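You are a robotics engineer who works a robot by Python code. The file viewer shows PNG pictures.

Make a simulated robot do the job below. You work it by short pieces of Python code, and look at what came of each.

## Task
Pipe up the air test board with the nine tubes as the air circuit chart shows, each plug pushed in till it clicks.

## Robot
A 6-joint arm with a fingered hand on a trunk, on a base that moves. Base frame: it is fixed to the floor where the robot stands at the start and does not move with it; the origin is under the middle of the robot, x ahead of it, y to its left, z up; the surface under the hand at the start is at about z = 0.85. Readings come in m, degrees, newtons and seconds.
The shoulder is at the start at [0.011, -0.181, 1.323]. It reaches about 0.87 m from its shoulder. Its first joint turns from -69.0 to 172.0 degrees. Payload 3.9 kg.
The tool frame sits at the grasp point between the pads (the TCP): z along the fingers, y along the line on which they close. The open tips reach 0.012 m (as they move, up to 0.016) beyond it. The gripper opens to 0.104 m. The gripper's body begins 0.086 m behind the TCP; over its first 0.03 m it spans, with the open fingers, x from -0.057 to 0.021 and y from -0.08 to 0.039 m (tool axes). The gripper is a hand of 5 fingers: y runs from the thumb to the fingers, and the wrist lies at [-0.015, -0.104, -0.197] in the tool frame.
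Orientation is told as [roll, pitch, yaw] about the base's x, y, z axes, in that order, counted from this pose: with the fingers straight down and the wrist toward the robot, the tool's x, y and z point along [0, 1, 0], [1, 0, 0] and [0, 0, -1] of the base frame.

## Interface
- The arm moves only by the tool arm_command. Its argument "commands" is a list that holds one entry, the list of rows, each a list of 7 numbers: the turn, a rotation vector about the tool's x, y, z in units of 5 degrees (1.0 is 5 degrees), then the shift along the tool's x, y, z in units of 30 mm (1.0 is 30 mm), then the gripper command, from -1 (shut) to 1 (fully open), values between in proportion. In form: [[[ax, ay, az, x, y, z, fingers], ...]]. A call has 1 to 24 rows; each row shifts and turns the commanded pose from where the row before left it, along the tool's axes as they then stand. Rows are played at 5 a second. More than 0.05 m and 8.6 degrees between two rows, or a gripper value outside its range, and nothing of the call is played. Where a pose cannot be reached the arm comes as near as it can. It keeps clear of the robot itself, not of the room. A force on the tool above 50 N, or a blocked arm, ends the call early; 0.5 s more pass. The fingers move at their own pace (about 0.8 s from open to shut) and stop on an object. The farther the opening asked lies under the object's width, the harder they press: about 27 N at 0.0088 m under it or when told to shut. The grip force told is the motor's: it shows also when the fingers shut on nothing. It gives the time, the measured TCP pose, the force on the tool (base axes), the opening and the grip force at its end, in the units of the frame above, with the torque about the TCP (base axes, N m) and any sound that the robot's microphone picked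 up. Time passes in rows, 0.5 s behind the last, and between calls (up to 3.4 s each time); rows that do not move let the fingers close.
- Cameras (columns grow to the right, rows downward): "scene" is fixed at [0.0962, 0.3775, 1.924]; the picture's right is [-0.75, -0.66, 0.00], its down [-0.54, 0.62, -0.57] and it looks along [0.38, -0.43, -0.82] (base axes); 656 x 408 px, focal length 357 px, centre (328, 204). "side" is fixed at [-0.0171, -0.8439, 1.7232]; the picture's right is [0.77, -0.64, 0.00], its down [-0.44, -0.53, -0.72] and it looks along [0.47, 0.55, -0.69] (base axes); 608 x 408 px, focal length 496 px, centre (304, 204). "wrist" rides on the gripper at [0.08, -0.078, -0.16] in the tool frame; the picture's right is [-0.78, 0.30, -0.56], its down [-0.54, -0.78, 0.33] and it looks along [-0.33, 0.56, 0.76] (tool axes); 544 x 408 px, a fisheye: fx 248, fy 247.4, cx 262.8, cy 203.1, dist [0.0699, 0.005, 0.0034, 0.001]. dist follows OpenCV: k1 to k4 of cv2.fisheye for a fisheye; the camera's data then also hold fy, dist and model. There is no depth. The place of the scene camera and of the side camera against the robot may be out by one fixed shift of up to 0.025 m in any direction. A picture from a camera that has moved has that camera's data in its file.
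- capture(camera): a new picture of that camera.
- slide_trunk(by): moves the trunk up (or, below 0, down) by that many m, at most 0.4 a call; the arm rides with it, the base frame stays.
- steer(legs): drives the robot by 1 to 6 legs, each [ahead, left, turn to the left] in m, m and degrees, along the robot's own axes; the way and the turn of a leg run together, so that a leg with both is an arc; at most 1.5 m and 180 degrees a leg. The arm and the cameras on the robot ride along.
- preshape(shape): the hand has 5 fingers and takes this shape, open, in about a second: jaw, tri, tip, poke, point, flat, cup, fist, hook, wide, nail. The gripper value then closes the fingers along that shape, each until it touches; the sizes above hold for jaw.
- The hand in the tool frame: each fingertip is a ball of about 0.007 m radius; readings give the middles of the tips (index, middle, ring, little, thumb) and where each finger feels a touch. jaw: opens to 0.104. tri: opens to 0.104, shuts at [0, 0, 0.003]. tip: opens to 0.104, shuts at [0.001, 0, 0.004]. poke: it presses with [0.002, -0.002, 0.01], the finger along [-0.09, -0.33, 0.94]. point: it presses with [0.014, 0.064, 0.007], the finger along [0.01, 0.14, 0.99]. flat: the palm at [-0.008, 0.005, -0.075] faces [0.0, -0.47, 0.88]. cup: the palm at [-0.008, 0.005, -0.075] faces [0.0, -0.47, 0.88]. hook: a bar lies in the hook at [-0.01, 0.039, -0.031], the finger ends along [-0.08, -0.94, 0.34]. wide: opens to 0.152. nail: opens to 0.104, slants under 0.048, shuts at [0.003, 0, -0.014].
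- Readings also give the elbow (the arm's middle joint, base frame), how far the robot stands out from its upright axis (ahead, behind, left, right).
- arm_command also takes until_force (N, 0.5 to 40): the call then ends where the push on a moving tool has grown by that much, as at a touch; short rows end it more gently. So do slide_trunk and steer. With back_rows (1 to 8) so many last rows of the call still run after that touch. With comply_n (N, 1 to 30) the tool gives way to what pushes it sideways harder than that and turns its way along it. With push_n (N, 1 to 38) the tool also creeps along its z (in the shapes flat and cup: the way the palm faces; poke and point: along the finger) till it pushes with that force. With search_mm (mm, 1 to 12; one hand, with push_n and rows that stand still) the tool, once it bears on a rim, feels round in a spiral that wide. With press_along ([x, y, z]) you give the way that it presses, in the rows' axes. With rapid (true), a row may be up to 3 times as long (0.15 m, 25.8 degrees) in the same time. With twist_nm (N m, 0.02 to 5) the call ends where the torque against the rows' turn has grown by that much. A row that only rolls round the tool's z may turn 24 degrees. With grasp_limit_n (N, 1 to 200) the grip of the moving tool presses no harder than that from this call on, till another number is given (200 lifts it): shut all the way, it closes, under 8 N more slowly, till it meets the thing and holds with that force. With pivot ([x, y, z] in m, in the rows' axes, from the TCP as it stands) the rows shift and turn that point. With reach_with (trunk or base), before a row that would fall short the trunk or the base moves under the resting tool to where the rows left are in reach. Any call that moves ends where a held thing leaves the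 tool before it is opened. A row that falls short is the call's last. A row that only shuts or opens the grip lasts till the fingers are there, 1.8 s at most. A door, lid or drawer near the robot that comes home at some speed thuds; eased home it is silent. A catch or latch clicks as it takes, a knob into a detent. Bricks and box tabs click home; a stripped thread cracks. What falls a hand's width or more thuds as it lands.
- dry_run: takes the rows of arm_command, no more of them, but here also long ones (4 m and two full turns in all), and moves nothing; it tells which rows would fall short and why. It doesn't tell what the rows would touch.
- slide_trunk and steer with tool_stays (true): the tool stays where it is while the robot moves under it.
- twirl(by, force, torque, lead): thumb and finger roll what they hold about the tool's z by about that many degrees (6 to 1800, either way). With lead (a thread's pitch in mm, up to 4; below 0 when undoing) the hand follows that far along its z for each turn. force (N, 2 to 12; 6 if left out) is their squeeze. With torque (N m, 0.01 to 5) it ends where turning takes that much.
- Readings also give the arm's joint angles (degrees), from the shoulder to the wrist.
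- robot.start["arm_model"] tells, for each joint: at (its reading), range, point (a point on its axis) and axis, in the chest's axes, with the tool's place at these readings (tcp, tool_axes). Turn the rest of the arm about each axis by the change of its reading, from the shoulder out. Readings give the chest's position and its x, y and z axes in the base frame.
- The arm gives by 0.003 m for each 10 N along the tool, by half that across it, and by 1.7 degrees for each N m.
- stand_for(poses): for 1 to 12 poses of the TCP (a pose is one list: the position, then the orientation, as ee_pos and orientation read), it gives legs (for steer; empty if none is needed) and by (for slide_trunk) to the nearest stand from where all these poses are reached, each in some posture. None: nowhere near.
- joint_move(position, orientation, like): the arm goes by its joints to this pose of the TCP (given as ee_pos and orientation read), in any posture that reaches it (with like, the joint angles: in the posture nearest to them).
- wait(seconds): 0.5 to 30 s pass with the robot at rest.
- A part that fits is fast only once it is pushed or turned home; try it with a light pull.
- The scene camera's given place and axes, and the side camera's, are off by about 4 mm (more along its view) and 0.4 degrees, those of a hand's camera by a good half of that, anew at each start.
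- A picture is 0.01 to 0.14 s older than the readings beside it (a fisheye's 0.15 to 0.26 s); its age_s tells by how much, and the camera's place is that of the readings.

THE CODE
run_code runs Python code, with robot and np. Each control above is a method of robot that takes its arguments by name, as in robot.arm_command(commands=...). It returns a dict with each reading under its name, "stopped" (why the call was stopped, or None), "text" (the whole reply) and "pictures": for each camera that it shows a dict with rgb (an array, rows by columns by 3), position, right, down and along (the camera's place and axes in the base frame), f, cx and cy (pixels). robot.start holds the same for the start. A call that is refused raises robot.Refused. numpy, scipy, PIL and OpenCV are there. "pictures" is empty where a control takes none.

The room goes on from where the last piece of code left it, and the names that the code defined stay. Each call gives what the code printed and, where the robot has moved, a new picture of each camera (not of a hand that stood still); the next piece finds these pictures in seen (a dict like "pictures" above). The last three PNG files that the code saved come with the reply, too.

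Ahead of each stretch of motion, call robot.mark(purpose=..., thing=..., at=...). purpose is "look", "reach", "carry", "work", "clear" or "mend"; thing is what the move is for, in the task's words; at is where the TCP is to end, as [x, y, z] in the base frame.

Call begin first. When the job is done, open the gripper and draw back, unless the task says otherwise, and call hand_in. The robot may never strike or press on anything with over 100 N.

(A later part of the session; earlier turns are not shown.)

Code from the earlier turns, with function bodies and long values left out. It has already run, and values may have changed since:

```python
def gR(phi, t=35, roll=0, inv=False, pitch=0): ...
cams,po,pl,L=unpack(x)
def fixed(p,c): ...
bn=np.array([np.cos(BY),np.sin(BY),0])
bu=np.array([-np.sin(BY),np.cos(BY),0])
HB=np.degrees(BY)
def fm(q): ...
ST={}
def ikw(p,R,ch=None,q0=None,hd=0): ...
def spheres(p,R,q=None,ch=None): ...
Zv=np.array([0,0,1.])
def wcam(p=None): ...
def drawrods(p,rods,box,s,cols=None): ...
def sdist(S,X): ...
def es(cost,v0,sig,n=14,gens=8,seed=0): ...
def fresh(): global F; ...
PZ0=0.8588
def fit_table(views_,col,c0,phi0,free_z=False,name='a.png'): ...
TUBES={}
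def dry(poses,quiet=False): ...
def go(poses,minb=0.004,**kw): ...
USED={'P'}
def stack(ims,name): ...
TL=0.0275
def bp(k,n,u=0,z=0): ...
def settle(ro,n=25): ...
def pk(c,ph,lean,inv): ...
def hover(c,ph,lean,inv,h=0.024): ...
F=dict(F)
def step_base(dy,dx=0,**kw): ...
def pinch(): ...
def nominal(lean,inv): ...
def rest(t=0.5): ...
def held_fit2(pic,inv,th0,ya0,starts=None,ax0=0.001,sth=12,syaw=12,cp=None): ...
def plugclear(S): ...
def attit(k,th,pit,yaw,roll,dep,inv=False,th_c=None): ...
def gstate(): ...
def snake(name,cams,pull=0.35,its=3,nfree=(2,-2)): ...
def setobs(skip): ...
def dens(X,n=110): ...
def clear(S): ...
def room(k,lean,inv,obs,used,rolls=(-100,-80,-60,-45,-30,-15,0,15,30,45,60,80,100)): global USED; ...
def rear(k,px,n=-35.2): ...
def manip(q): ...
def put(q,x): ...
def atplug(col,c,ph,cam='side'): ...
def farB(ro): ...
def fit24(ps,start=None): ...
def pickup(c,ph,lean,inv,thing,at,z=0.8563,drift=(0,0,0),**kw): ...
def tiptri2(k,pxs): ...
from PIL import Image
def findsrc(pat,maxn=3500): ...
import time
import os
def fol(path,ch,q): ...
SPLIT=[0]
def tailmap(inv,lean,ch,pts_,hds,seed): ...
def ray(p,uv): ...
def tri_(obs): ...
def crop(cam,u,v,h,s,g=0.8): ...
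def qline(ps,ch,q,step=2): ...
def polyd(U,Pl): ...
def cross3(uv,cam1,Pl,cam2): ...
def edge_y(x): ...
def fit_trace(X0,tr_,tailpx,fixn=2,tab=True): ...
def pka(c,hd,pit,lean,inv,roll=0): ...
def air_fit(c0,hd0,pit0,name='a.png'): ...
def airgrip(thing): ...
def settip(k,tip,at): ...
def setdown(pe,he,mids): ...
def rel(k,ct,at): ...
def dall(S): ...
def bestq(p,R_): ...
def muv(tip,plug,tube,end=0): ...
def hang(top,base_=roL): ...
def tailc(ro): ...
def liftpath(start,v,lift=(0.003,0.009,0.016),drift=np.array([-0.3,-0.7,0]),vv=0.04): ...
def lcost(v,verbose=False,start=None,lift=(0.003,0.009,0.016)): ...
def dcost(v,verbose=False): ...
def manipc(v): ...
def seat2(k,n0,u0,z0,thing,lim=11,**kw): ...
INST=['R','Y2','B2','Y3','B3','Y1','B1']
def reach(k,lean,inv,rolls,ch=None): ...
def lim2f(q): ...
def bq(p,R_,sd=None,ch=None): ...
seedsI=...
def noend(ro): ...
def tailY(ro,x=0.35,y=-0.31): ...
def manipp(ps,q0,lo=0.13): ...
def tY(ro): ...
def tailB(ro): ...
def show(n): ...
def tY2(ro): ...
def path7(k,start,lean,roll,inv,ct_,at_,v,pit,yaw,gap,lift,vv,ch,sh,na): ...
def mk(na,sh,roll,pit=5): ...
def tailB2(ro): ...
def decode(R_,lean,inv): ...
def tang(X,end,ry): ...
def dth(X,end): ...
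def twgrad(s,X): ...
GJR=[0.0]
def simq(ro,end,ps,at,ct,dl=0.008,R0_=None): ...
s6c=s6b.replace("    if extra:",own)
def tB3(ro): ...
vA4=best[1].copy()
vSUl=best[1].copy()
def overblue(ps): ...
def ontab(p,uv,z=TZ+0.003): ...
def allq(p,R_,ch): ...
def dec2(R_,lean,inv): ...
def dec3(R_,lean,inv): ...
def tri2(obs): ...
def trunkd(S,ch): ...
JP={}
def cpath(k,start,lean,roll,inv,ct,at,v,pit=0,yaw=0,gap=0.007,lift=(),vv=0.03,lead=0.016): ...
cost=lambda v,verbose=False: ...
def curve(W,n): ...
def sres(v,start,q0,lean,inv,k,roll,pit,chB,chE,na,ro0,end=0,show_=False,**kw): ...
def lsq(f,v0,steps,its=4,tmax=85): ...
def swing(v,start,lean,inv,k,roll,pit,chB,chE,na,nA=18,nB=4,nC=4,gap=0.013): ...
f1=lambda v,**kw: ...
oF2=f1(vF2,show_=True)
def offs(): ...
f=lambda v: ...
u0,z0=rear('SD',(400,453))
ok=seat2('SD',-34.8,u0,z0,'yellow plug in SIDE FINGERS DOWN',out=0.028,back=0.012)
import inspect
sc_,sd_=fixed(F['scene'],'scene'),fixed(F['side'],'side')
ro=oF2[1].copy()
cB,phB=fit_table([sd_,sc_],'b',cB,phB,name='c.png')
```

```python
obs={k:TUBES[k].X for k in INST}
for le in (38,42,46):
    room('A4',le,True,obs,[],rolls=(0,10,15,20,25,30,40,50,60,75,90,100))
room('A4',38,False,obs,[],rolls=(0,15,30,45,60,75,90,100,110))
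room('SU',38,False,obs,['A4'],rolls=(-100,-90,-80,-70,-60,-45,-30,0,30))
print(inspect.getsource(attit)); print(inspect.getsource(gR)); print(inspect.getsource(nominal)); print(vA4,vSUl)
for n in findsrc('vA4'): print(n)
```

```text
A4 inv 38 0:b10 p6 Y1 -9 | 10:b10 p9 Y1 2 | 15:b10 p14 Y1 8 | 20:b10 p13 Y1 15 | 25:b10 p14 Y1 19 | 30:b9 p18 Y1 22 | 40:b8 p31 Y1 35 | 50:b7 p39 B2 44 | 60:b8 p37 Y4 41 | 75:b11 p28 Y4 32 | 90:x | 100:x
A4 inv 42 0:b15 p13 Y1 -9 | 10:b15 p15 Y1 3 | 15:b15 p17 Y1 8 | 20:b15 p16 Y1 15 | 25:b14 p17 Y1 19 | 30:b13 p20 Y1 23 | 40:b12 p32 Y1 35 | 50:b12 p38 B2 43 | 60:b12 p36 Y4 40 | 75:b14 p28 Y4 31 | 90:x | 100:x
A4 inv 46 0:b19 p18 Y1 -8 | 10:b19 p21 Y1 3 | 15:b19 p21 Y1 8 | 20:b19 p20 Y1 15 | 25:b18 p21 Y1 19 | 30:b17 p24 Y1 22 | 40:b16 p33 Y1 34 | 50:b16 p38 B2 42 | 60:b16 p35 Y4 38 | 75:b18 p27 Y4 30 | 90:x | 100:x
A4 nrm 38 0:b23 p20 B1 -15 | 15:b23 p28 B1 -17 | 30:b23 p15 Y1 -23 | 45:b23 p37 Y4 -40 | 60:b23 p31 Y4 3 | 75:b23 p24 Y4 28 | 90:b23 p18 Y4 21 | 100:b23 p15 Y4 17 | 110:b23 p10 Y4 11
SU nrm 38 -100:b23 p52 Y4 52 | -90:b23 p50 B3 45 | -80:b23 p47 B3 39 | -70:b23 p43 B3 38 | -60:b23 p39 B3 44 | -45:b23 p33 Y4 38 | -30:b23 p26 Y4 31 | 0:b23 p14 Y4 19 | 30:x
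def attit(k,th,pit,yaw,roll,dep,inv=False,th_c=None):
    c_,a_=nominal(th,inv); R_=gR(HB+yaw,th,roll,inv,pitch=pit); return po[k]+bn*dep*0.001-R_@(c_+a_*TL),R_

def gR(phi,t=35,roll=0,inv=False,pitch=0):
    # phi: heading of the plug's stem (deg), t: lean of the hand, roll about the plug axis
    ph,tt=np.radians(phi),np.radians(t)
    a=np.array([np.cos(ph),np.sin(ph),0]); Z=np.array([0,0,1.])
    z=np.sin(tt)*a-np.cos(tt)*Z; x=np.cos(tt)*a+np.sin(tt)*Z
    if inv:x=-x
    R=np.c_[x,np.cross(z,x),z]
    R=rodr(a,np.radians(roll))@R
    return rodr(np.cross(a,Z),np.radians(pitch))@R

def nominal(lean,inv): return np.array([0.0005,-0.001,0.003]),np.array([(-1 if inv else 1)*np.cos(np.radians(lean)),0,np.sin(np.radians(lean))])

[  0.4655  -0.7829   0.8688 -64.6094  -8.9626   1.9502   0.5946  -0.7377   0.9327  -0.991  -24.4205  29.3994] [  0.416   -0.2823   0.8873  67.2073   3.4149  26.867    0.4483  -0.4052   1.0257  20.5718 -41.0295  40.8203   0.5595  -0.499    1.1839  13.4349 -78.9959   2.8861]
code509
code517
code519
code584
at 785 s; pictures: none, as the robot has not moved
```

```python
LC=42; ctC,atC=nominal(LC,True)
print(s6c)
for chy in (-0.15,-0.19,-0.23):
 c_=np.array([-0.02,chy,ST['ch'][2]])
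 qp=bq(*pk(cB[:2],phB,47,True),seedsI,c_); print('pick',chy,fm(qp),'m%.2f'%manip(qp),'trunk %.3f'%trunkd(spheres(*pk(cB[:2],phB,47,True),qp,c_),c_).min())
 for rl in (22,30,38,46,55):
  o=[]
  for le,pit in ((42,22),(42,10),(42,0)):
    R_=gR(HB,le,rl,True,pitch=pit); p=po['A4']+bn*0.003-R_@(ctC+atC*TL); q=bq(p,R_,[put(ST['q'],np.array([42,38,61,91,-74,-115.]))],c_)
    if q is None: o.append('--'); continue
    S=spheres(p,R_,q,c_); d={n:int(sdist(S,X)*1000) for n,X in obs.items()}; m=min(d,key=d.get); o.append('%s m%.2f plug %d %s %d'%(fm(q),manip(q),plugclear(S)*1000,m,d[m]))
  print(chy,rl,' | '.join(o))
```

```text
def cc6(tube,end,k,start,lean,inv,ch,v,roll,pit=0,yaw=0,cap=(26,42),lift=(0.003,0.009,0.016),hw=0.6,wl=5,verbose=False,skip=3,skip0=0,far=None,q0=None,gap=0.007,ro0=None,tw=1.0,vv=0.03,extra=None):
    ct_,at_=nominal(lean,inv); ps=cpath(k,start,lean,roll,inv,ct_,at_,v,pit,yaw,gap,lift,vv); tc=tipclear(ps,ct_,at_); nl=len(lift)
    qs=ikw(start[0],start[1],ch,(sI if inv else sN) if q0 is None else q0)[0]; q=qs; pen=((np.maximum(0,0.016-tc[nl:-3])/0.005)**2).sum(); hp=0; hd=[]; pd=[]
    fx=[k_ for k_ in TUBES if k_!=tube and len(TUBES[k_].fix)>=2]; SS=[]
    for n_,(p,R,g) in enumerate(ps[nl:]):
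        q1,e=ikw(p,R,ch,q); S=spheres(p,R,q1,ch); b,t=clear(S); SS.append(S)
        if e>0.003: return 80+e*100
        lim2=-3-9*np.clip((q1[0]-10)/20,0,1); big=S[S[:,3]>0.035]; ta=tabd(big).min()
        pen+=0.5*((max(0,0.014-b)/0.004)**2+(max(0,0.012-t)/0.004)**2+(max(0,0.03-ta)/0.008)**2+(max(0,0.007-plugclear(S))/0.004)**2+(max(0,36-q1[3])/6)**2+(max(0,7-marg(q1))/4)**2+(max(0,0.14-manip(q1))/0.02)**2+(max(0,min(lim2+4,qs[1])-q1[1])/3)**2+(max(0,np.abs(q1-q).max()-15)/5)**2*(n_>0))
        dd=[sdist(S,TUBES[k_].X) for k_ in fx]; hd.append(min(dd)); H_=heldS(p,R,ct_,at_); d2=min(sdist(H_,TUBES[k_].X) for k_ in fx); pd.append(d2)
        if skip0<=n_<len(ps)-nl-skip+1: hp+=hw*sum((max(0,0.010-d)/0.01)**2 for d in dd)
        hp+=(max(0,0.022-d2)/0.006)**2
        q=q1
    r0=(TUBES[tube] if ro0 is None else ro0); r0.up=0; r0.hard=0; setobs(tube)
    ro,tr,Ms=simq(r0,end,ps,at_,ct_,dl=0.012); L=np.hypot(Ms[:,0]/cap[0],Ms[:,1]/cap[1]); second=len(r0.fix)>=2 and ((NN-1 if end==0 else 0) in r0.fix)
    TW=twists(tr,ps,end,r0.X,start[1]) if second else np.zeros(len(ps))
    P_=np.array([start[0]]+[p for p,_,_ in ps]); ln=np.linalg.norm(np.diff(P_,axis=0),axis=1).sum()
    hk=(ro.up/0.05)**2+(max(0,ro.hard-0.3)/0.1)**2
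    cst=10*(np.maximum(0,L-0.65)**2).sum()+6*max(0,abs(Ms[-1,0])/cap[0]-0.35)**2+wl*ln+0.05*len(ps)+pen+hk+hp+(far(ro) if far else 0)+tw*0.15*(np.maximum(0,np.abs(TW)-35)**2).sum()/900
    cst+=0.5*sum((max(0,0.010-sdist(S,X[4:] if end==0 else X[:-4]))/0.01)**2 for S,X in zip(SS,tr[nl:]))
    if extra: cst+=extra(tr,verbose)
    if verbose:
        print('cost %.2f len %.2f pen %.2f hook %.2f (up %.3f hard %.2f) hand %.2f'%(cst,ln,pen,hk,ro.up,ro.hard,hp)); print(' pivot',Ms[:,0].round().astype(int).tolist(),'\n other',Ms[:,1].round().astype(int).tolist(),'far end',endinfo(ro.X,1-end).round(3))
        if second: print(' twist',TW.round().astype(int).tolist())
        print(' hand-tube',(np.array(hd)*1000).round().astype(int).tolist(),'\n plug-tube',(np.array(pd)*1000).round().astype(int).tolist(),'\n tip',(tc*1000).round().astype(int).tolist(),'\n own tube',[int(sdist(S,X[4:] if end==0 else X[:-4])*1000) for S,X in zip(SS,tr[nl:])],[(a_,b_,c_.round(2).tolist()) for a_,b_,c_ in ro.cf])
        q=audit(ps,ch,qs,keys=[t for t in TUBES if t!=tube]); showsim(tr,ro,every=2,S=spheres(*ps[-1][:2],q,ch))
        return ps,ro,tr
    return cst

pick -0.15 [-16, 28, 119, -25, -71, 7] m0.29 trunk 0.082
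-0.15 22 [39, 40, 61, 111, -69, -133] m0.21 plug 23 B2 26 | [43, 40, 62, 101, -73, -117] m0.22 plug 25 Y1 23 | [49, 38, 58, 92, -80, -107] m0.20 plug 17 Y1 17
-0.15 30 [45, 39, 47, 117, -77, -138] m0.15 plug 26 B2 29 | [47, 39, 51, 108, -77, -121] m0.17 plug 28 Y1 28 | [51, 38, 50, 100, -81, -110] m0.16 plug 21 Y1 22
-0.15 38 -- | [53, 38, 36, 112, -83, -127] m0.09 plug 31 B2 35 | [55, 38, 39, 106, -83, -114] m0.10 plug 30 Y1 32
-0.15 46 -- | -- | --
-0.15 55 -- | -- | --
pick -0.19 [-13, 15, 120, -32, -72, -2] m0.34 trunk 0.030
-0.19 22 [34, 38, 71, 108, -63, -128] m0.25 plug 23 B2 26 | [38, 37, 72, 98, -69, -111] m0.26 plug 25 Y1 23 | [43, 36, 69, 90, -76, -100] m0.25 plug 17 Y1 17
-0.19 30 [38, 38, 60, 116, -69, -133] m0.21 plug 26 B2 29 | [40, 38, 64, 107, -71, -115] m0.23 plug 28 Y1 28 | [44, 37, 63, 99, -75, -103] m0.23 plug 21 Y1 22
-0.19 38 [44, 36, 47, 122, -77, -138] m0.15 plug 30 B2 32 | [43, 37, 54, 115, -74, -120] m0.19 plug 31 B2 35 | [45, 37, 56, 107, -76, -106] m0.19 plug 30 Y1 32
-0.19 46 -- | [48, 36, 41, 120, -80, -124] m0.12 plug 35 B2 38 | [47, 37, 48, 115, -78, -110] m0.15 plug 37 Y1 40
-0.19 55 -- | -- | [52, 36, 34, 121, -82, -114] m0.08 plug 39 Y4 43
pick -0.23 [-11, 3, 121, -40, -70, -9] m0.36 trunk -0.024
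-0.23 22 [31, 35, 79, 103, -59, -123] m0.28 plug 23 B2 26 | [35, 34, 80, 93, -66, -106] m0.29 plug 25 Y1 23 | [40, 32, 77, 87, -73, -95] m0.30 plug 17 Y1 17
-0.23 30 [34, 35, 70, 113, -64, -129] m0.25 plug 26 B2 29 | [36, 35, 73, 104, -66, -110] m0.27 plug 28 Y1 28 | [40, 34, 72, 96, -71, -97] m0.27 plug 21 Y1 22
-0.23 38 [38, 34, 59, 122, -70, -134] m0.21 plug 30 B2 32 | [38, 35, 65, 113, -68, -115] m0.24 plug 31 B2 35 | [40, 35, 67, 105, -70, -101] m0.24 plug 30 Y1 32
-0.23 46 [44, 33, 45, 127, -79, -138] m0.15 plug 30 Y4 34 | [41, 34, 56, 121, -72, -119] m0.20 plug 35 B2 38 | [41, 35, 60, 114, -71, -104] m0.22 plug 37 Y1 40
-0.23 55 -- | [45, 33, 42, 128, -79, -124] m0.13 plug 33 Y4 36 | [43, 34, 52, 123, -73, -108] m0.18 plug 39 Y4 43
at 785 s; pictures: none, as the robot has not moved
```

```python
exec(s6c); GJR[0]=0.6; JP.clear(); SPLIT[0]=0
chA=np.array([-0.02,-0.17,ST['ch'][2]]); stB=pk(cB[:2],phB,47,True); stB=(stB[0]+np.array([0.004,-0.0026,0.016]),stB[1]); qB2=bq(*stB,seedsI,chA); print(fm(qB2))
RA4,PA4=28,20
cost=lambda v,verbose=False: cc6('B4',1,'A4',stB,LC,True,chA,v,RA4,pit=PA4,q0=qB2,gap=0.013,cap=(15,40),far=tB3,lift=(),verbose=verbose)
t_=time.time(); o_=cost(vA4,True); print(time.time()-t_)
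```

```text
[-13, 23, 121, -27, -75, 1]
cost 6.50 len 0.53 pen 0.12 hook 0.00 (up 0.000 hard 0.00) hand 0.00
 pivot [7, 7, 7, 6, 6, 5, 4, 2, 0, -1, -3, -3, -2, 3, 9, 11, 12, 11, 9, 8, 7, 7] 
 other [-1, -2, -4, -6, -9, -12, -15, -18, -21, -23, -25, -27, -27, -19, -5, 5, 13, 18, 22, 25, 26, 24] far end [ 0.396 -0.224  0.858 69.555]
 hand-tube [83, 83, 88, 96, 104, 108, 105, 103, 103, 103, 105, 110, 116, 122, 113, 94, 76, 60, 46, 34, 28, 29] 
 plug-tube [159, 165, 174, 186, 199, 214, 225, 232, 235, 233, 227, 219, 205, 183, 158, 131, 103, 77, 52, 35, 31, 31] 
 tip [280, 274, 271, 269, 262, 244, 228, 212, 196, 180, 162, 143, 121, 97, 80, 74, 69, 44, 27, 23, 18, 10] 
 own tube [53, 53, 52, 51, 50, 49, 48, 46, 44, 43, 41, 40, 40, 44, 50, 54, 57, 57, 57, 56, 55, 55] []
rows 22 err 0.0000 margin 24 maxdq 17 board 0.048 table 0.022 plugs 0.033 j2 28 j4 65 end [35, 41, 65, 117, -68, -130] {}
0.5811131000518799
at 785 s; pictures: a.png
```

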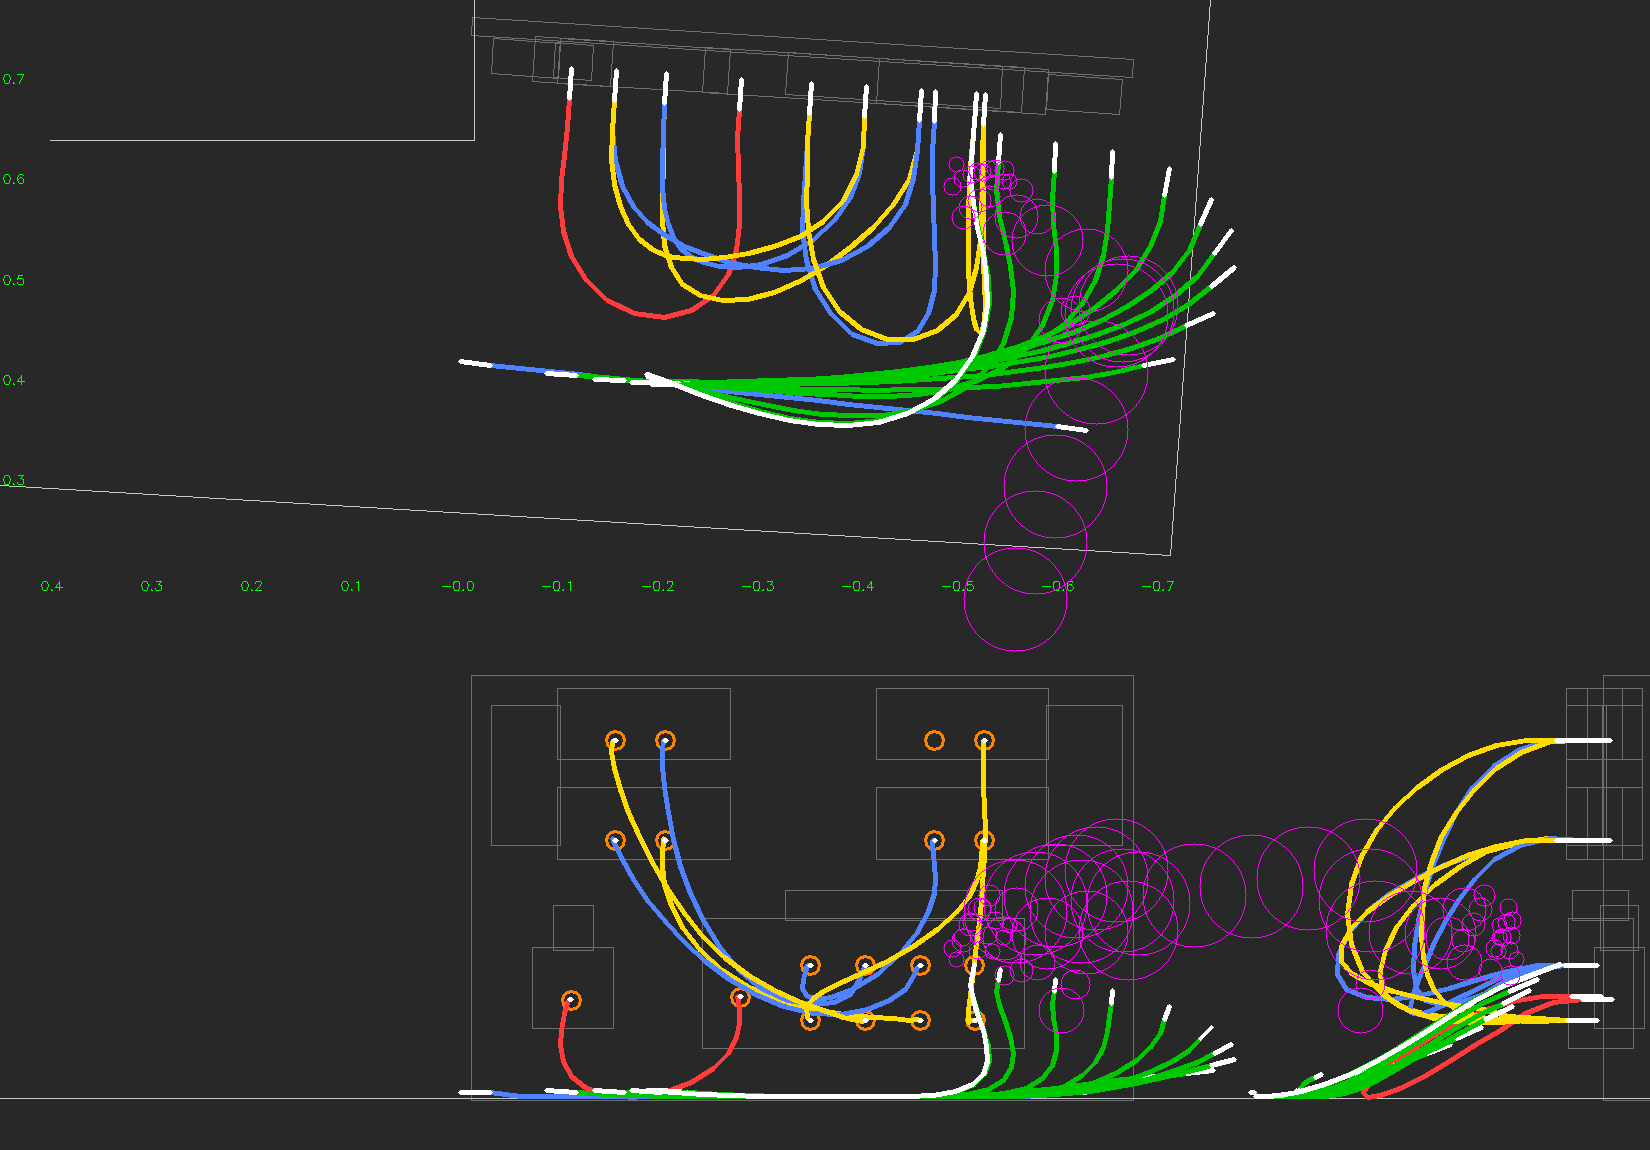

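```python
shB=chA-ST['ch']; shB[2]=0; print(shB)
pH,RH=hover(cB,phB,47,True,h=0.030); pH0=pH-shB
psT=fit24(jplan2((ST['p'],ST['R']),ST['q'],pH0,RH,qB2,ST['ch'],m=3,init=[0.50,-0.42,1.22, 0.38,-0.40,1.12, 0.31,-0.41,0.98],margin=0.028,lead=-bn*0.02+bu*0.015+Zv*0.005,tm=0.012))
print(len(psT),dry(psT,True))
q=ST['q'].copy(); mt=[]
for p,R_,g in psT: q,e=ikw(p,R_,ST['ch'],q); S=spheres(p,R_,q,ST['ch']); mt.append((trunkd(S,ST['ch']).min(),manip(q)))
print(np.min(mt,0))
for s in np.linspace(0,1,5):
    S=spheres(pH0+shB*s,RH,q,ST['ch']+shB*s); print(np.round(clear(S),3),{k:int(sdist(S,t.X)*1000) for k,t in TUBES.items() if sdist(S,t.X)<0.06})
```

```text
[ 0.0503 -0.1821  0.    ]
cost 4.88 len 0.47 min manip 0.242
rows 17 err 0.0000 margin 17 maxdq 12 board 0.056 table 0.040 plugs 0.058 j2 14 j4 67 end [-13, 24, 125, -26, -77, 0] {}
0 [ 0.6   -0.49   1.209] [66, 14, 67, -25, -88, -142] {}
2 [ 0.566 -0.48   1.183] [57, 14, 78, -26, -89, -126] {}
4 [ 0.533 -0.471  1.153] [49, 14, 88, -27, -90, -110] {}
6 [ 0.492 -0.461  1.116] [40, 14, 97, -28, -90, -93] {'B1': 39}
8 [ 0.446 -0.45   1.074] [30, 15, 107, -29, -90, -75] {'B1': 38}
10 [ 0.4   -0.44   1.027] [18, 16, 116, -28, -90, -56] {'B1': 27, 'Y1': 28}
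12 [ 0.356 -0.433  0.981] [6, 20, 122, -26, -88, -34] {}
14 [ 0.317 -0.426  0.934] [-7, 24, 127, -24, -84, -10] {}
16 [ 0.302 -0.422  0.892] [-13, 24, 125, -26, -77, 0] {}
17 True
[0.0537 0.2443]
[0.326 0.04 ] {'B4': 55}
[0.317 0.04 ] {'B4': 43}
[0.301 0.04 ] {'B4': 36}
[0.286 0.04 ] {'B4': 33}
[0.27 0.04] {'B4': 35}
at 785 s; pictures: scene, wrist, side
```

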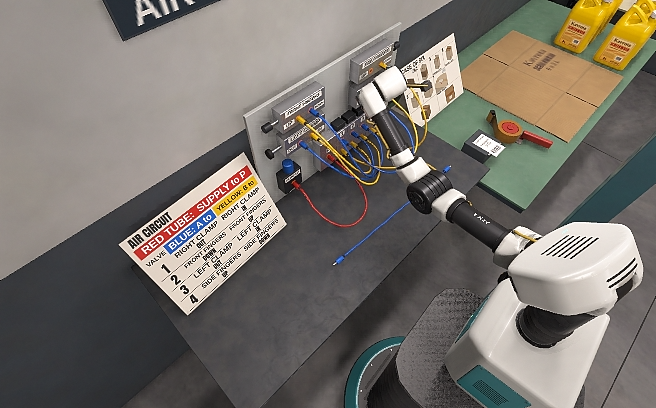

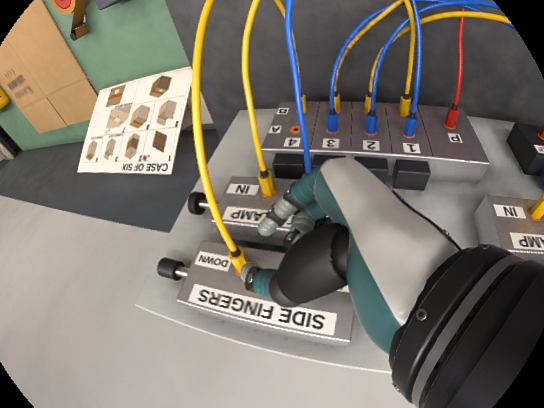

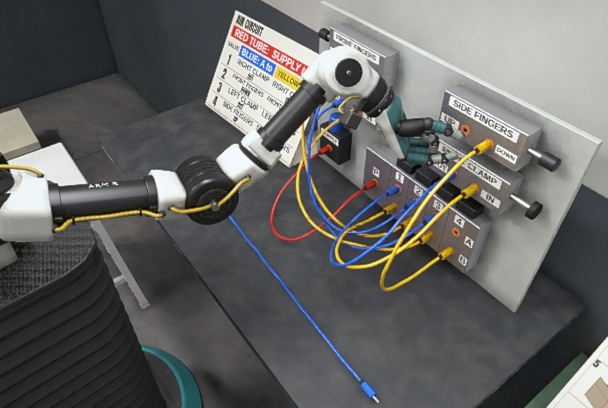

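```python
robot.mark(purpose='reach',thing='blue tube plug for valve 4 A',at=pH.tolist())
r=go(psT)
if r and not r['stopped']:
    d_=pH-ST['p']; print(d_,ST['ch'])
    r=step_base(float(d_[1]),float(d_[0])); print(ST['p'],pH,ST['hd'],r['stopped'])
    cW,phW,X=atplug('b',cB,phB,'side'); print(cW,phW,X,cB,phB)
```

```text
rows 17 ikerr 0.0000 limit margin 17 maxdq 12 board 0.056 table 0.040 min j4 67 min|j6| 77 end [-13, 24, 125, -26, -77, 0]
t 789.6 p [0.3044, -0.422, 0.8923] o [-47.1, 0.0, -4.3] F [-0.8, 0.4, -0.6] w 0.0262 0.0 q [-12, 22, 124, -27, -78, -2] | joints allow a turn about the tool's z of: [120.0, -70.0] / stops so far: 1, the hardest at 84 N
   off goal mm [ 2.  -0.1  0.7] deg [-0.1  0.   0.1]
[ 0.0483 -0.182  -0.0007] [-0.0723  0.0113  1.2321]
t 791.6 p [0.3514, -0.6063, 0.891] o [-47.0, -0.1, -4.6] F [0.0, 0.7, -0.1] w 0.0262 0.0 q [-12, 22, 124, -27, -78, -2] | stops so far: 1, the hardest at 84 N
base [-0.0027, -0.1658, 0.1] [-0.0225, -0.1706, 1.2332]
[ 0.3514 -0.6063  0.891 ] [ 0.3527 -0.604   0.8916] 0.1 None
plug [ 0.3514 -0.6016  0.8588] heading -94.2 [-1.2  4.6  0.2]
refined [ 0.3515 -0.6022  0.8587] heading -94.2 [ 0.2 -0.6 -0.   2.4 -0.2 -0.1] cost 0.09
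tri [ 0.3529 -0.6058  0.8571] [0.1, 0.4]
[ 0.3515 -0.6022  0.8587] -94.22392218095648 [ 0.3529 -0.6058  0.8571] [ 0.3526 -0.6062  0.8588] -94.43325291527445
at 792 s; pictures: scene, wrist, side, b.png, a.png
```

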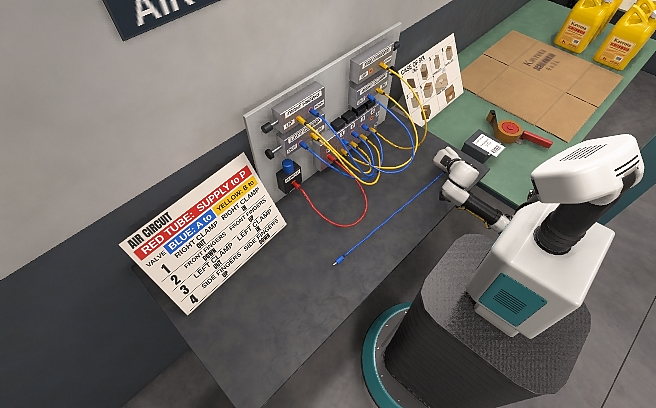

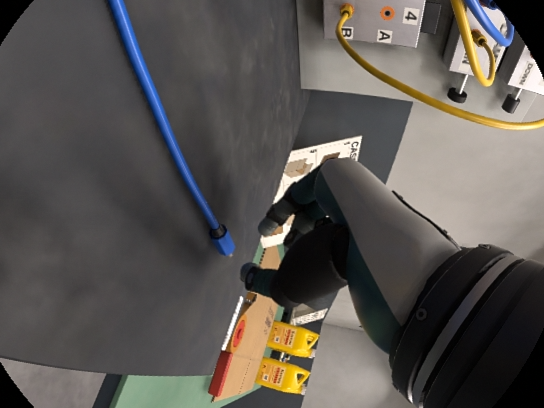

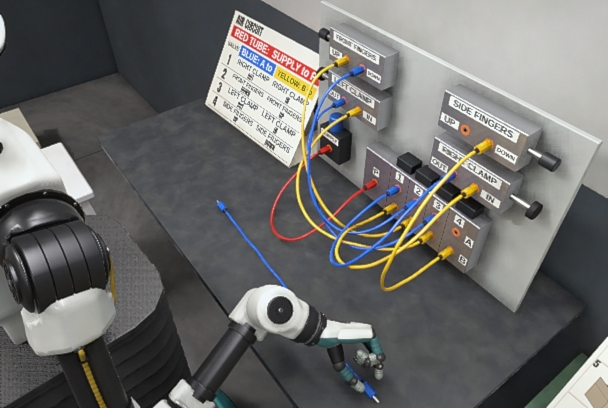

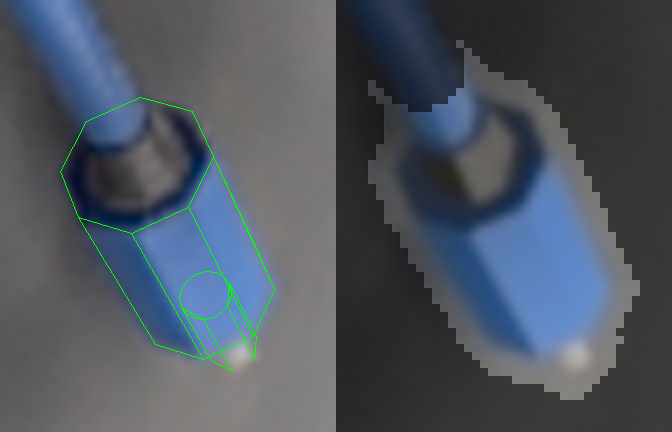

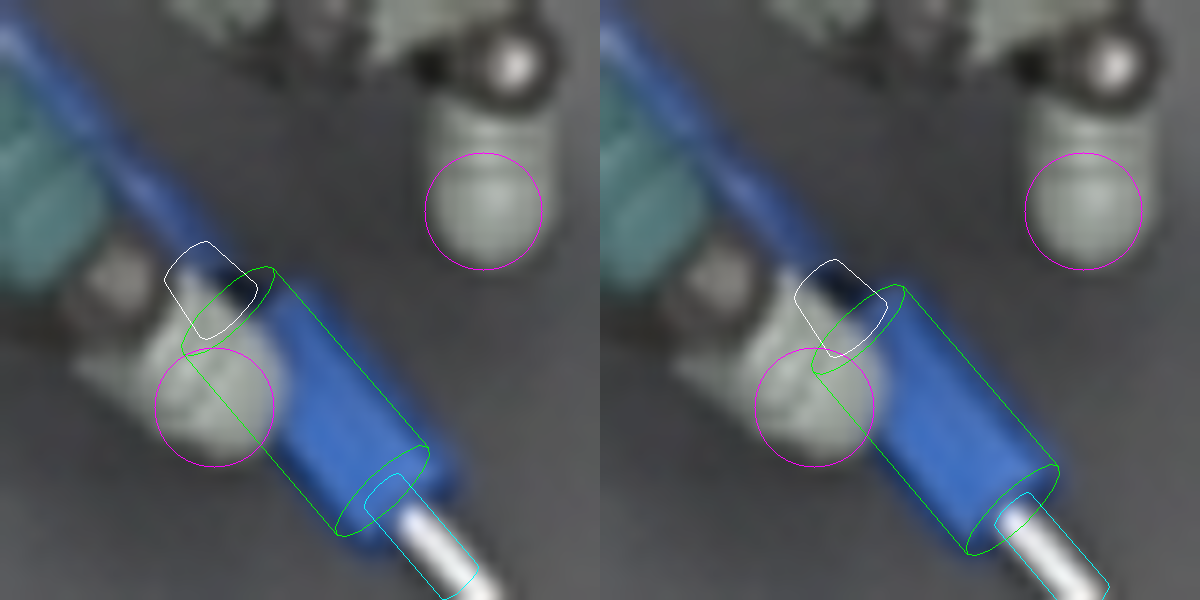

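```python
c3=np.array([0.3526,-0.6059,PZ0])
ok=pickup(c3,-94.3,47,True,'blue tube plug for valve 4 A',bp('A4',-35),z=0.8558,drift=(0.3,-0.2,0)); print(ok,offs())
rest(); fresh(); (ct,at),im=held_fit2(F['wrist'],True,43,0,cp=pinch()); stack([im],'b.png'); print(ct*1000,at,np.degrees(np.arcsin(at[2])),offs())
```

```text
rows 7 ikerr 0.0000 limit margin 20 maxdq 2 board 0.271 table 0.007 min j4 119 min|j6| 71 end [-14, 21, 119, -29, -71, 1]
t 794.6 p [0.3527, -0.6029, 0.8593] o [-47.2, -0.3, -4.5] F [1.2, 0.3, 5.4] w 0.0175 5.3 q [-13, 19, 119, -30, -71, 0] | mean force: [0.96, -0.58, 4.87] / touch: [[0.0023, 0.0121, 0.0063], -, -, -, [0.0001, -0.0051, 0.0029]] / joints allow a turn about the tool's z of: [130.0, -80.0] / stops so far: 1, the hardest at 84 N
   off goal mm [ 0.4 -0.2  0.7] deg [-0.2 -0.3 -0.2]
tips [0.0, 0.0139, 0.0038] [-0.0005, -0.0099, 0.0025]
t 794.6 w 17.5 g 5.3 tips 23.8 [ 0.  13.9  3.8] [-0.5 -9.9  2.5] [[0.0023, 0.0121, 0.0063], -, -, -, [0.0001, -0.0051, 0.0029]]
t 796.1 p [0.3572, -0.606, 0.8777] o [-47.0, 0.0, -4.6] F [-0.1, -0.2, 0.8] w 0.0133 4.8 q [-12, 21, 122, -28, -75, -1] | touch: [[0.001, 0.0089, 0.0036], -, -, -, [0.0003, -0.005, 0.003]] / joints allow a turn about the tool's z of: [130.0, -80.0] / stops so far: 1, the hardest at 84 N
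   off goal mm [ 0.6 -0.5  2.4] deg [ 0.2  0.3 -0.1]
t 796.1 w 13.3 g 4.8 tips 27.5 [ 1.3 15.5  3.7] [  0.2 -12.    3.5] [[0.001, 0.0089, 0.0036], -, -, -, [0.0003, -0.005, 0.003]]
True [-0.1 -0.3]
held [ 1.1  2.5  4.3 44.2  1.  -2.4] cost 0.208 [(1.0, 44.2, 1.1), (1.01, 44.4, 1.4), (1.01, 44.2, 0.7), (1.02, 43.9, 1.0)]
[1.0693 2.5439 4.3094] [-0.7173  0.0183  0.6966] 44.152643254096425 [-0.4  0.3]
at 797 s; pictures: scene, wrist, side, b.png
```

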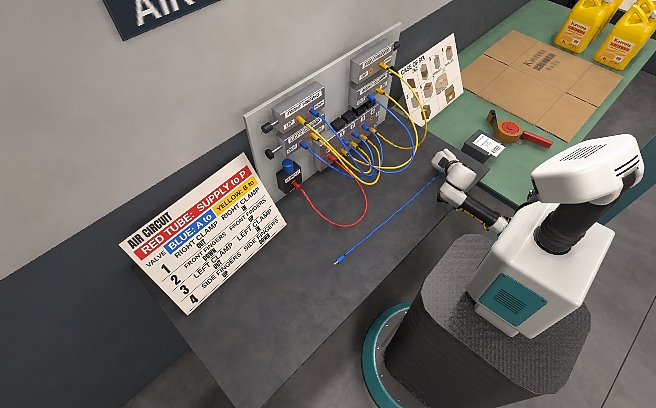

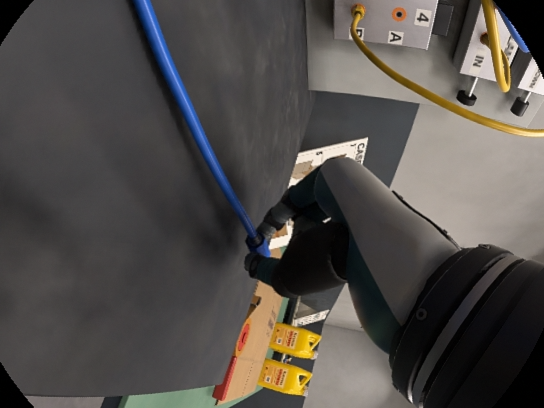

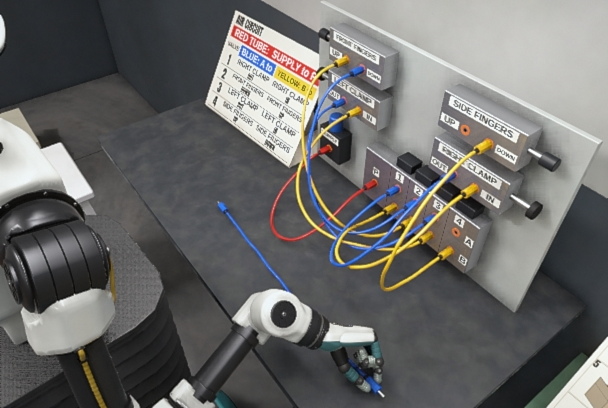

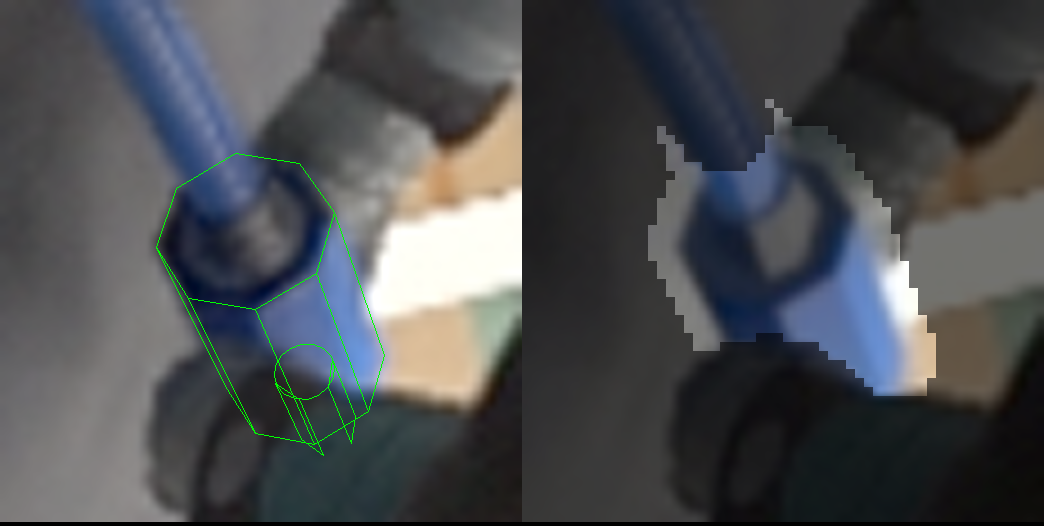

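```python
gstate(); st0=(ST['p'].copy(),ST['R'].copy()); q0_=ST['q'].copy(); chA=ST['ch'].copy()
cost=lambda v,verbose=False: cc6('B4',1,'A4',st0,LC,True,chA,v,RA4,pit=PA4,q0=q0_,gap=0.013,cap=(15,40),far=tB3,lift=(),verbose=verbose)
t_=time.time(); print(cost(vA4)); best=es(cost,vA4,[0.015,0.02,0.008,6,5,4]*2,n=12,gens=14); print(best[0],best[1].round(3).tolist(),time.time()-t_)
vA4b=best[1].copy(); oA4=cost(vA4b,True); qline(oA4[0],chA,q0_,step=2); print(oA4[1].X[:4].round(3))
```

```text
t 796.7 w 13.3 g 4.6 tips 27.5 [ 1.3 15.5  3.7] [  0.2 -12.    3.5] [[0.0007, 0.0088, 0.0041], -, -, -, [0.0001, -0.0047, 0.0036]]
6.446295595482729
4.621537486839152 [0.472, -0.85, 0.868, -66.396, -16.056, -4.054, 0.577, -0.695, 0.918, 11.267, -18.231, 35.198] 80.75966310501099
cost 4.62 len 0.56 pen 0.04 hook 0.00 (up 0.000 hard 0.00) hand 0.00
 pivot [8, 8, 9, 9, 9, 8, 8, 6, 5, 3, 1, 1, 1, 1, 1, 1, 2, 4, 6, 7, 8, 7, 7, 7] 
 other [-1, -2, -3, -5, -7, -10, -13, -17, -20, -22, -25, -20, -14, -10, -7, -4, 0, 5, 10, 16, 20, 23, 24, 23] far end [ 0.396 -0.242  0.858 63.609]
 hand-tube [83, 85, 91, 97, 103, 104, 106, 111, 118, 125, 132, 139, 146, 154, 145, 129, 110, 91, 69, 51, 42, 35, 29, 29] 
 plug-tube [159, 168, 180, 195, 211, 229, 247, 259, 264, 263, 257, 247, 234, 219, 201, 178, 151, 123, 97, 71, 47, 32, 30, 31] 
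 tip [281, 279, 279, 281, 278, 266, 254, 242, 231, 218, 202, 185, 168, 150, 132, 113, 99, 92, 70, 48, 34, 27, 19, 10] 
 own tube [54, 54, 53, 53, 52, 51, 50, 49, 47, 45, 43, 43, 43, 43, 43, 44, 46, 50, 52, 54, 55, 55, 55, 55] []
rows 24 err 0.0000 margin 15 maxdq 16 board 0.048 table 0.020 plugs 0.033 j2 28 j4 63 end [36, 41, 63, 116, -69, -130] {}
0 [ 0.36 -0.62  0.88] [-12, 28, 120, -22, -74, 2] e0.000 m0.28
2 [ 0.39 -0.67  0.88] [-13, 44, 114, -6, -67, 4] e0.000 m0.22
4 [ 0.42 -0.72  0.87] [-12, 55, 106, 9, -55, -2] e0.000 m0.19
6 [ 0.46 -0.77  0.88] [-5, 58, 95, 26, -44, -25] e0.000 m0.21
8 [ 0.49 -0.79  0.88] [2, 58, 86, 47, -37, -57] e0.000 m0.22
10 [ 0.51 -0.78  0.89] [5, 59, 82, 69, -33, -87] e0.000 m0.20
12 [ 0.53 -0.76  0.9 ] [7, 60, 79, 92, -33, -117] e0.000 m0.19
14 [ 0.55 -0.73  0.91] [13, 59, 73, 110, -43, -144] e0.000 m0.22
16 [ 0.57 -0.68  0.92] [22, 54, 65, 115, -57, -157] e0.000 m0.21
18 [ 0.59 -0.63  0.94] [28, 50, 63, 116, -66, -153] e0.000 m0.21
20 [ 0.6  -0.57  0.96] [30, 46, 66, 117, -67, -140] e0.000 m0.23
22 [ 0.62 -0.53  0.98] [34, 42, 66, 117, -68, -131] e0.000 m0.23
[[ 0.409 -0.215  0.86 ]
 [ 0.396 -0.242  0.858]
 [ 0.383 -0.268  0.856]
 [ 0.37  -0.296  0.855]]
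at 797 s; pictures: a.png
```

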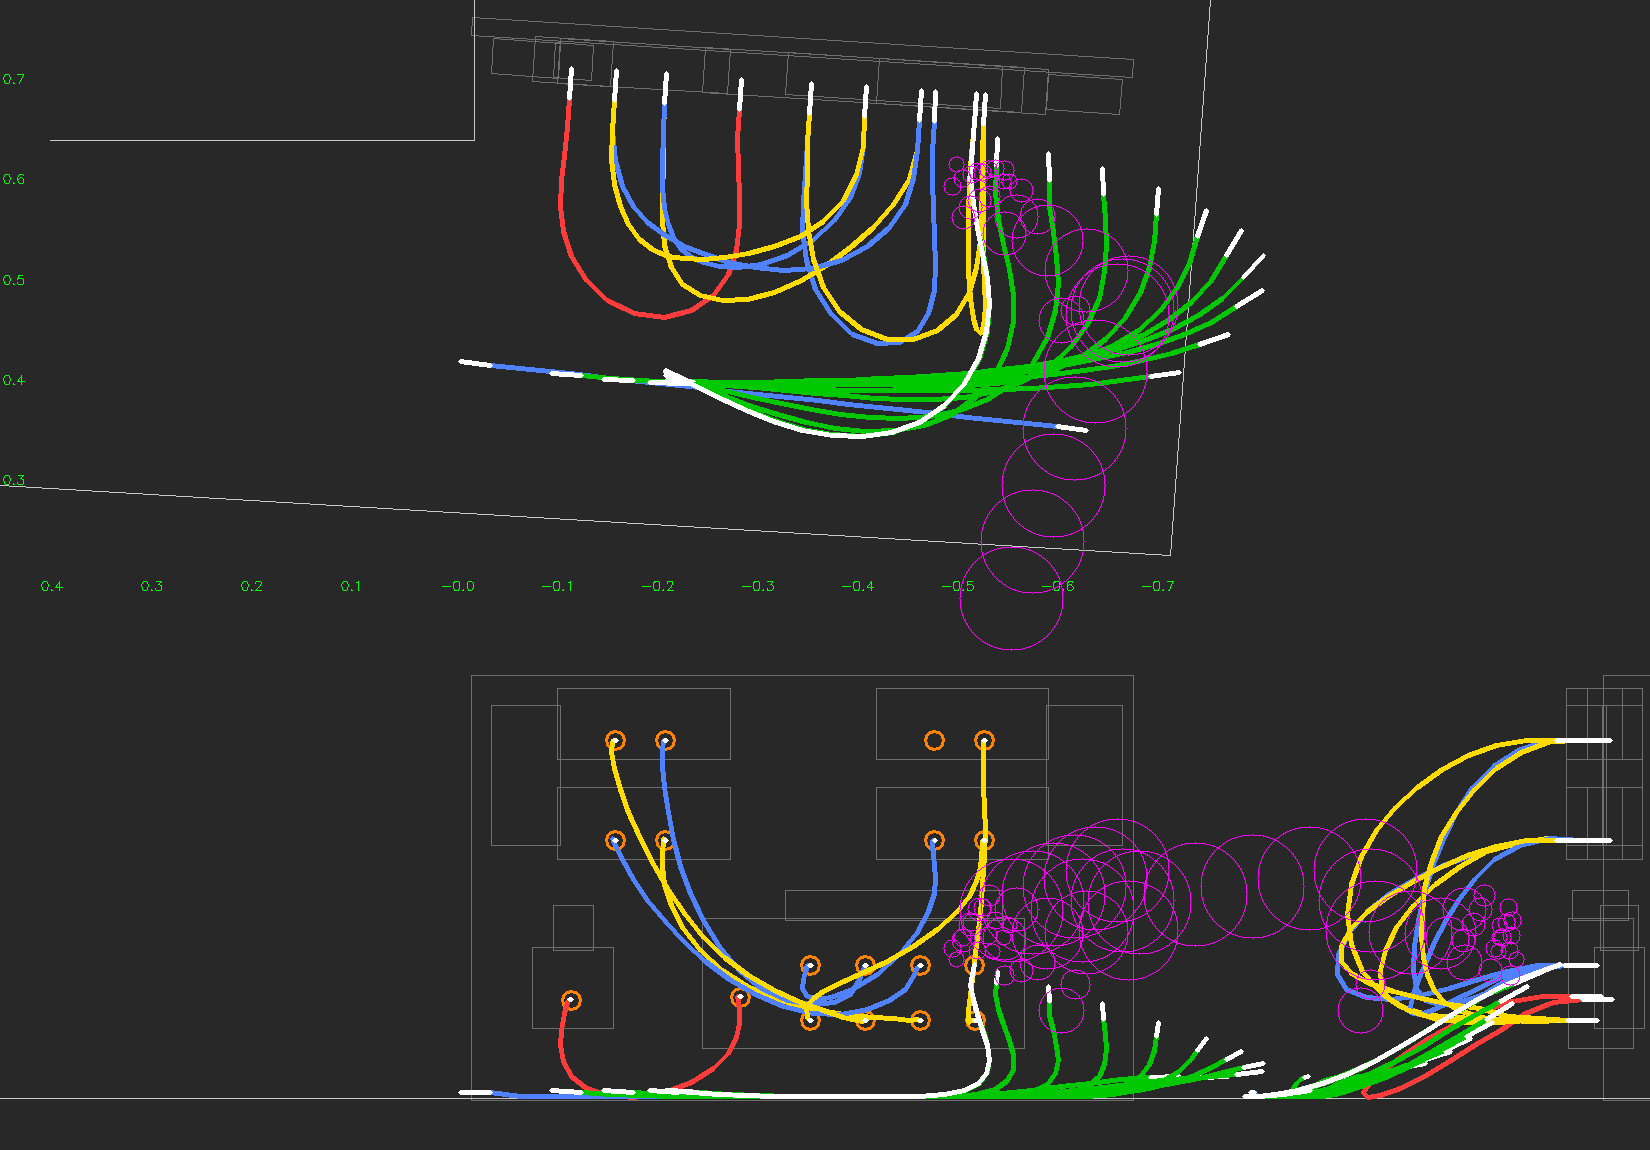

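```python
gstate(); print(offs(),ST['p'],ST['ch'])
sc_=fixed(F['scene'],'scene')
for px in ((463,140),(480,133),(504,146),(487,160),(462,150),(492,112),(550,143)):
    d=ray(sc_,px); d=d[1] if isinstance(d,tuple) else d; o=np.array(sc_['position']); print(px,[(o+d*(z-o[2])/d[2]).round(3).tolist() for z in (0.80,0.87)])
for w_ in (0.35,0.5,0.65):
    v=vA4*(1-w_)+vA4b*w_; o_=cost(v,True); q=q0_.copy(); lo=[]
    for p,R_,g in o_[0]:
        q,e=ikw(p,R_,chA,q); S=spheres(p,R_,q,chA); m=S[:,1]-S[:,3]<-0.78
        if m.any(): lo.append(((S[m,2]-S[m,3]).min(),(S[m,1]-S[m,3]).min(),(S[m,0]+S[m,3]).max()))
    print(w_,'beyond y -0.78: lowest z, most right, most ahead',np.min(lo,0)[:2].round(3),np.max(lo,0)[2].round(3),'tcp ymin',min(p[1] for p,_,_ in o_[0]))
```

```text
t 796.7 w 13.3 g 4.6 tips 27.5 [ 1.3 15.5  3.7] [  0.2 -12.    3.5] [[0.0007, 0.0088, 0.0041], -, -, -, [0.0001, -0.0047, 0.0036]]
[-0.4  0.3] [ 0.3571 -0.6059  0.8775] [-0.0225 -0.1687  1.2329]
(463, 140) [[0.399, -0.853, 0.8], [0.381, -0.776, 0.87]]
(480, 133) [[0.364, -0.942, 0.8], [0.348, -0.859, 0.87]]
(504, 146) [[0.249, -0.938, 0.8], [0.24, -0.856, 0.87]]
(487, 160) [[0.266, -0.816, 0.8], [0.256, -0.741, 0.87]]
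(462, 150) [[0.373, -0.798, 0.8], [0.356, -0.724, 0.87]]
(492, 112) [[0.388, -1.105, 0.8], [0.37, -1.012, 0.87]]
(550, 143) [[0.107, -1.086, 0.8], [0.107, -0.995, 0.87]]
cost 5.50 len 0.54 pen 0.03 hook 0.00 (up 0.000 hard 0.00) hand 0.00
 pivot [8, 8, 8, 7, 7, 6, 5, 4, 2, 0, -1, -3, -3, -1, 3, 7, 9, 10, 10, 9, 7, 7, 7] 
 other [-1, -2, -4, -6, -8, -11, -14, -17, -20, -22, -25, -26, -26, -23, -14, -3, 5, 12, 18, 22, 24, 25, 24] far end [ 0.396 -0.227  0.858 68.367]
 hand-tube [82, 83, 88, 95, 104, 105, 104, 105, 108, 111, 114, 119, 125, 132, 128, 110, 91, 73, 57, 46, 34, 28, 29] 
 plug-tube [158, 165, 175, 188, 203, 218, 232, 241, 244, 243, 237, 228, 217, 201, 179, 153, 127, 100, 74, 50, 34, 31, 31] 
 tip [280, 276, 274, 274, 269, 254, 239, 225, 211, 196, 179, 162, 143, 122, 101, 86, 79, 67, 44, 29, 24, 18, 10] 
 own tube [54, 53, 53, 52, 51, 50, 49, 47, 45, 44, 42, 41, 40, 41, 44, 49, 53, 56, 56, 56, 56, 55, 56] []
rows 23 err 0.0000 margin 24 maxdq 16 board 0.048 table 0.022 plugs 0.033 j2 27 j4 63 end [36, 41, 63, 116, -69, -130] {}
0.35 beyond y -0.78: lowest z, most right, most ahead [ 0.897 -0.802] 0.505 tcp ymin -0.7714074692409485
cost 5.18 len 0.54 pen 0.04 hook 0.00 (up 0.000 hard 0.00) hand 0.00
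 pivot [8, 8, 8, 8, 7, 7, 6, 4, 3, 1, -1, -2, -2, -1, 2, 6, 8, 9, 9, 9, 7, 7, 7] 
 other [-1, -2, -4, -6, -8, -11, -14, -17, -20, -23, -25, -25, -23, -19, -12, -3, 5, 12, 17, 21, 24, 25, 24] far end [ 0.396 -0.229  0.858 67.634]
 hand-tube [82, 84, 89, 96, 104, 105, 105, 107, 110, 115, 119, 124, 130, 137, 129, 112, 92, 73, 56, 45, 34, 28, 29] 
 plug-tube [158, 166, 177, 190, 206, 222, 236, 245, 249, 247, 240, 230, 218, 202, 181, 155, 128, 101, 74, 50, 34, 31, 31] 
 tip [280, 277, 275, 275, 271, 256, 242, 228, 215, 199, 183, 165, 147, 126, 105, 89, 82, 69, 46, 30, 25, 19, 10] 
 own tube [54, 54, 53, 52, 52, 50, 49, 47, 46, 44, 42, 41, 40, 41, 44, 48, 52, 55, 56, 56, 56, 55, 56] []
rows 23 err 0.0000 margin 23 maxdq 16 board 0.048 table 0.021 plugs 0.033 j2 28 j4 63 end [36, 41, 63, 116, -69, -130] {}
0.5 beyond y -0.78: lowest z, most right, most ahead [ 0.896 -0.806] 0.503 tcp ymin -0.7757898573209567
cost 4.96 len 0.55 pen 0.06 hook 0.00 (up 0.000 hard 0.00) hand 0.00
 pivot [8, 8, 8, 8, 8, 7, 6, 5, 3, 1, -1, -1, -1, 0, 2, 5, 7, 8, 9, 8, 7, 7, 7] 
 other [-1, -2, -4, -6, -8, -11, -14, -18, -20, -23, -25, -22, -19, -15, -9, -2, 5, 11, 17, 21, 24, 25, 23] far end [ 0.396 -0.232  0.858 66.71 ]
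 hand-tube [83, 84, 90, 97, 104, 104, 105, 109, 113, 119, 124, 129, 136, 143, 131, 113, 93, 73, 55, 45, 35, 29, 29] 
 plug-tube [159, 167, 178, 192, 209, 225, 241, 250, 253, 251, 244, 233, 220, 204, 182, 156, 129, 101, 74, 50, 34, 30, 31] 
 tip [280, 277, 276, 277, 272, 258, 244, 231, 218, 203, 186, 169, 150, 130, 110, 93, 85, 71, 48, 31, 25, 19, 10] 
 own tube [54, 54, 53, 53, 52, 51, 49, 47, 46, 44, 42, 41, 41, 42, 44, 47, 51, 54, 55, 56, 56, 55, 55] []
rows 23 err 0.0000 margin 21 maxdq 16 board 0.048 table 0.021 plugs 0.033 j2 28 j4 63 end [36, 41, 63, 116, -69, -130] {}
0.65 beyond y -0.78: lowest z, most right, most ahead [ 0.892 -0.809] 0.512 tcp ymin -0.7802863616118104
at 797 s; pictures: a.png
```

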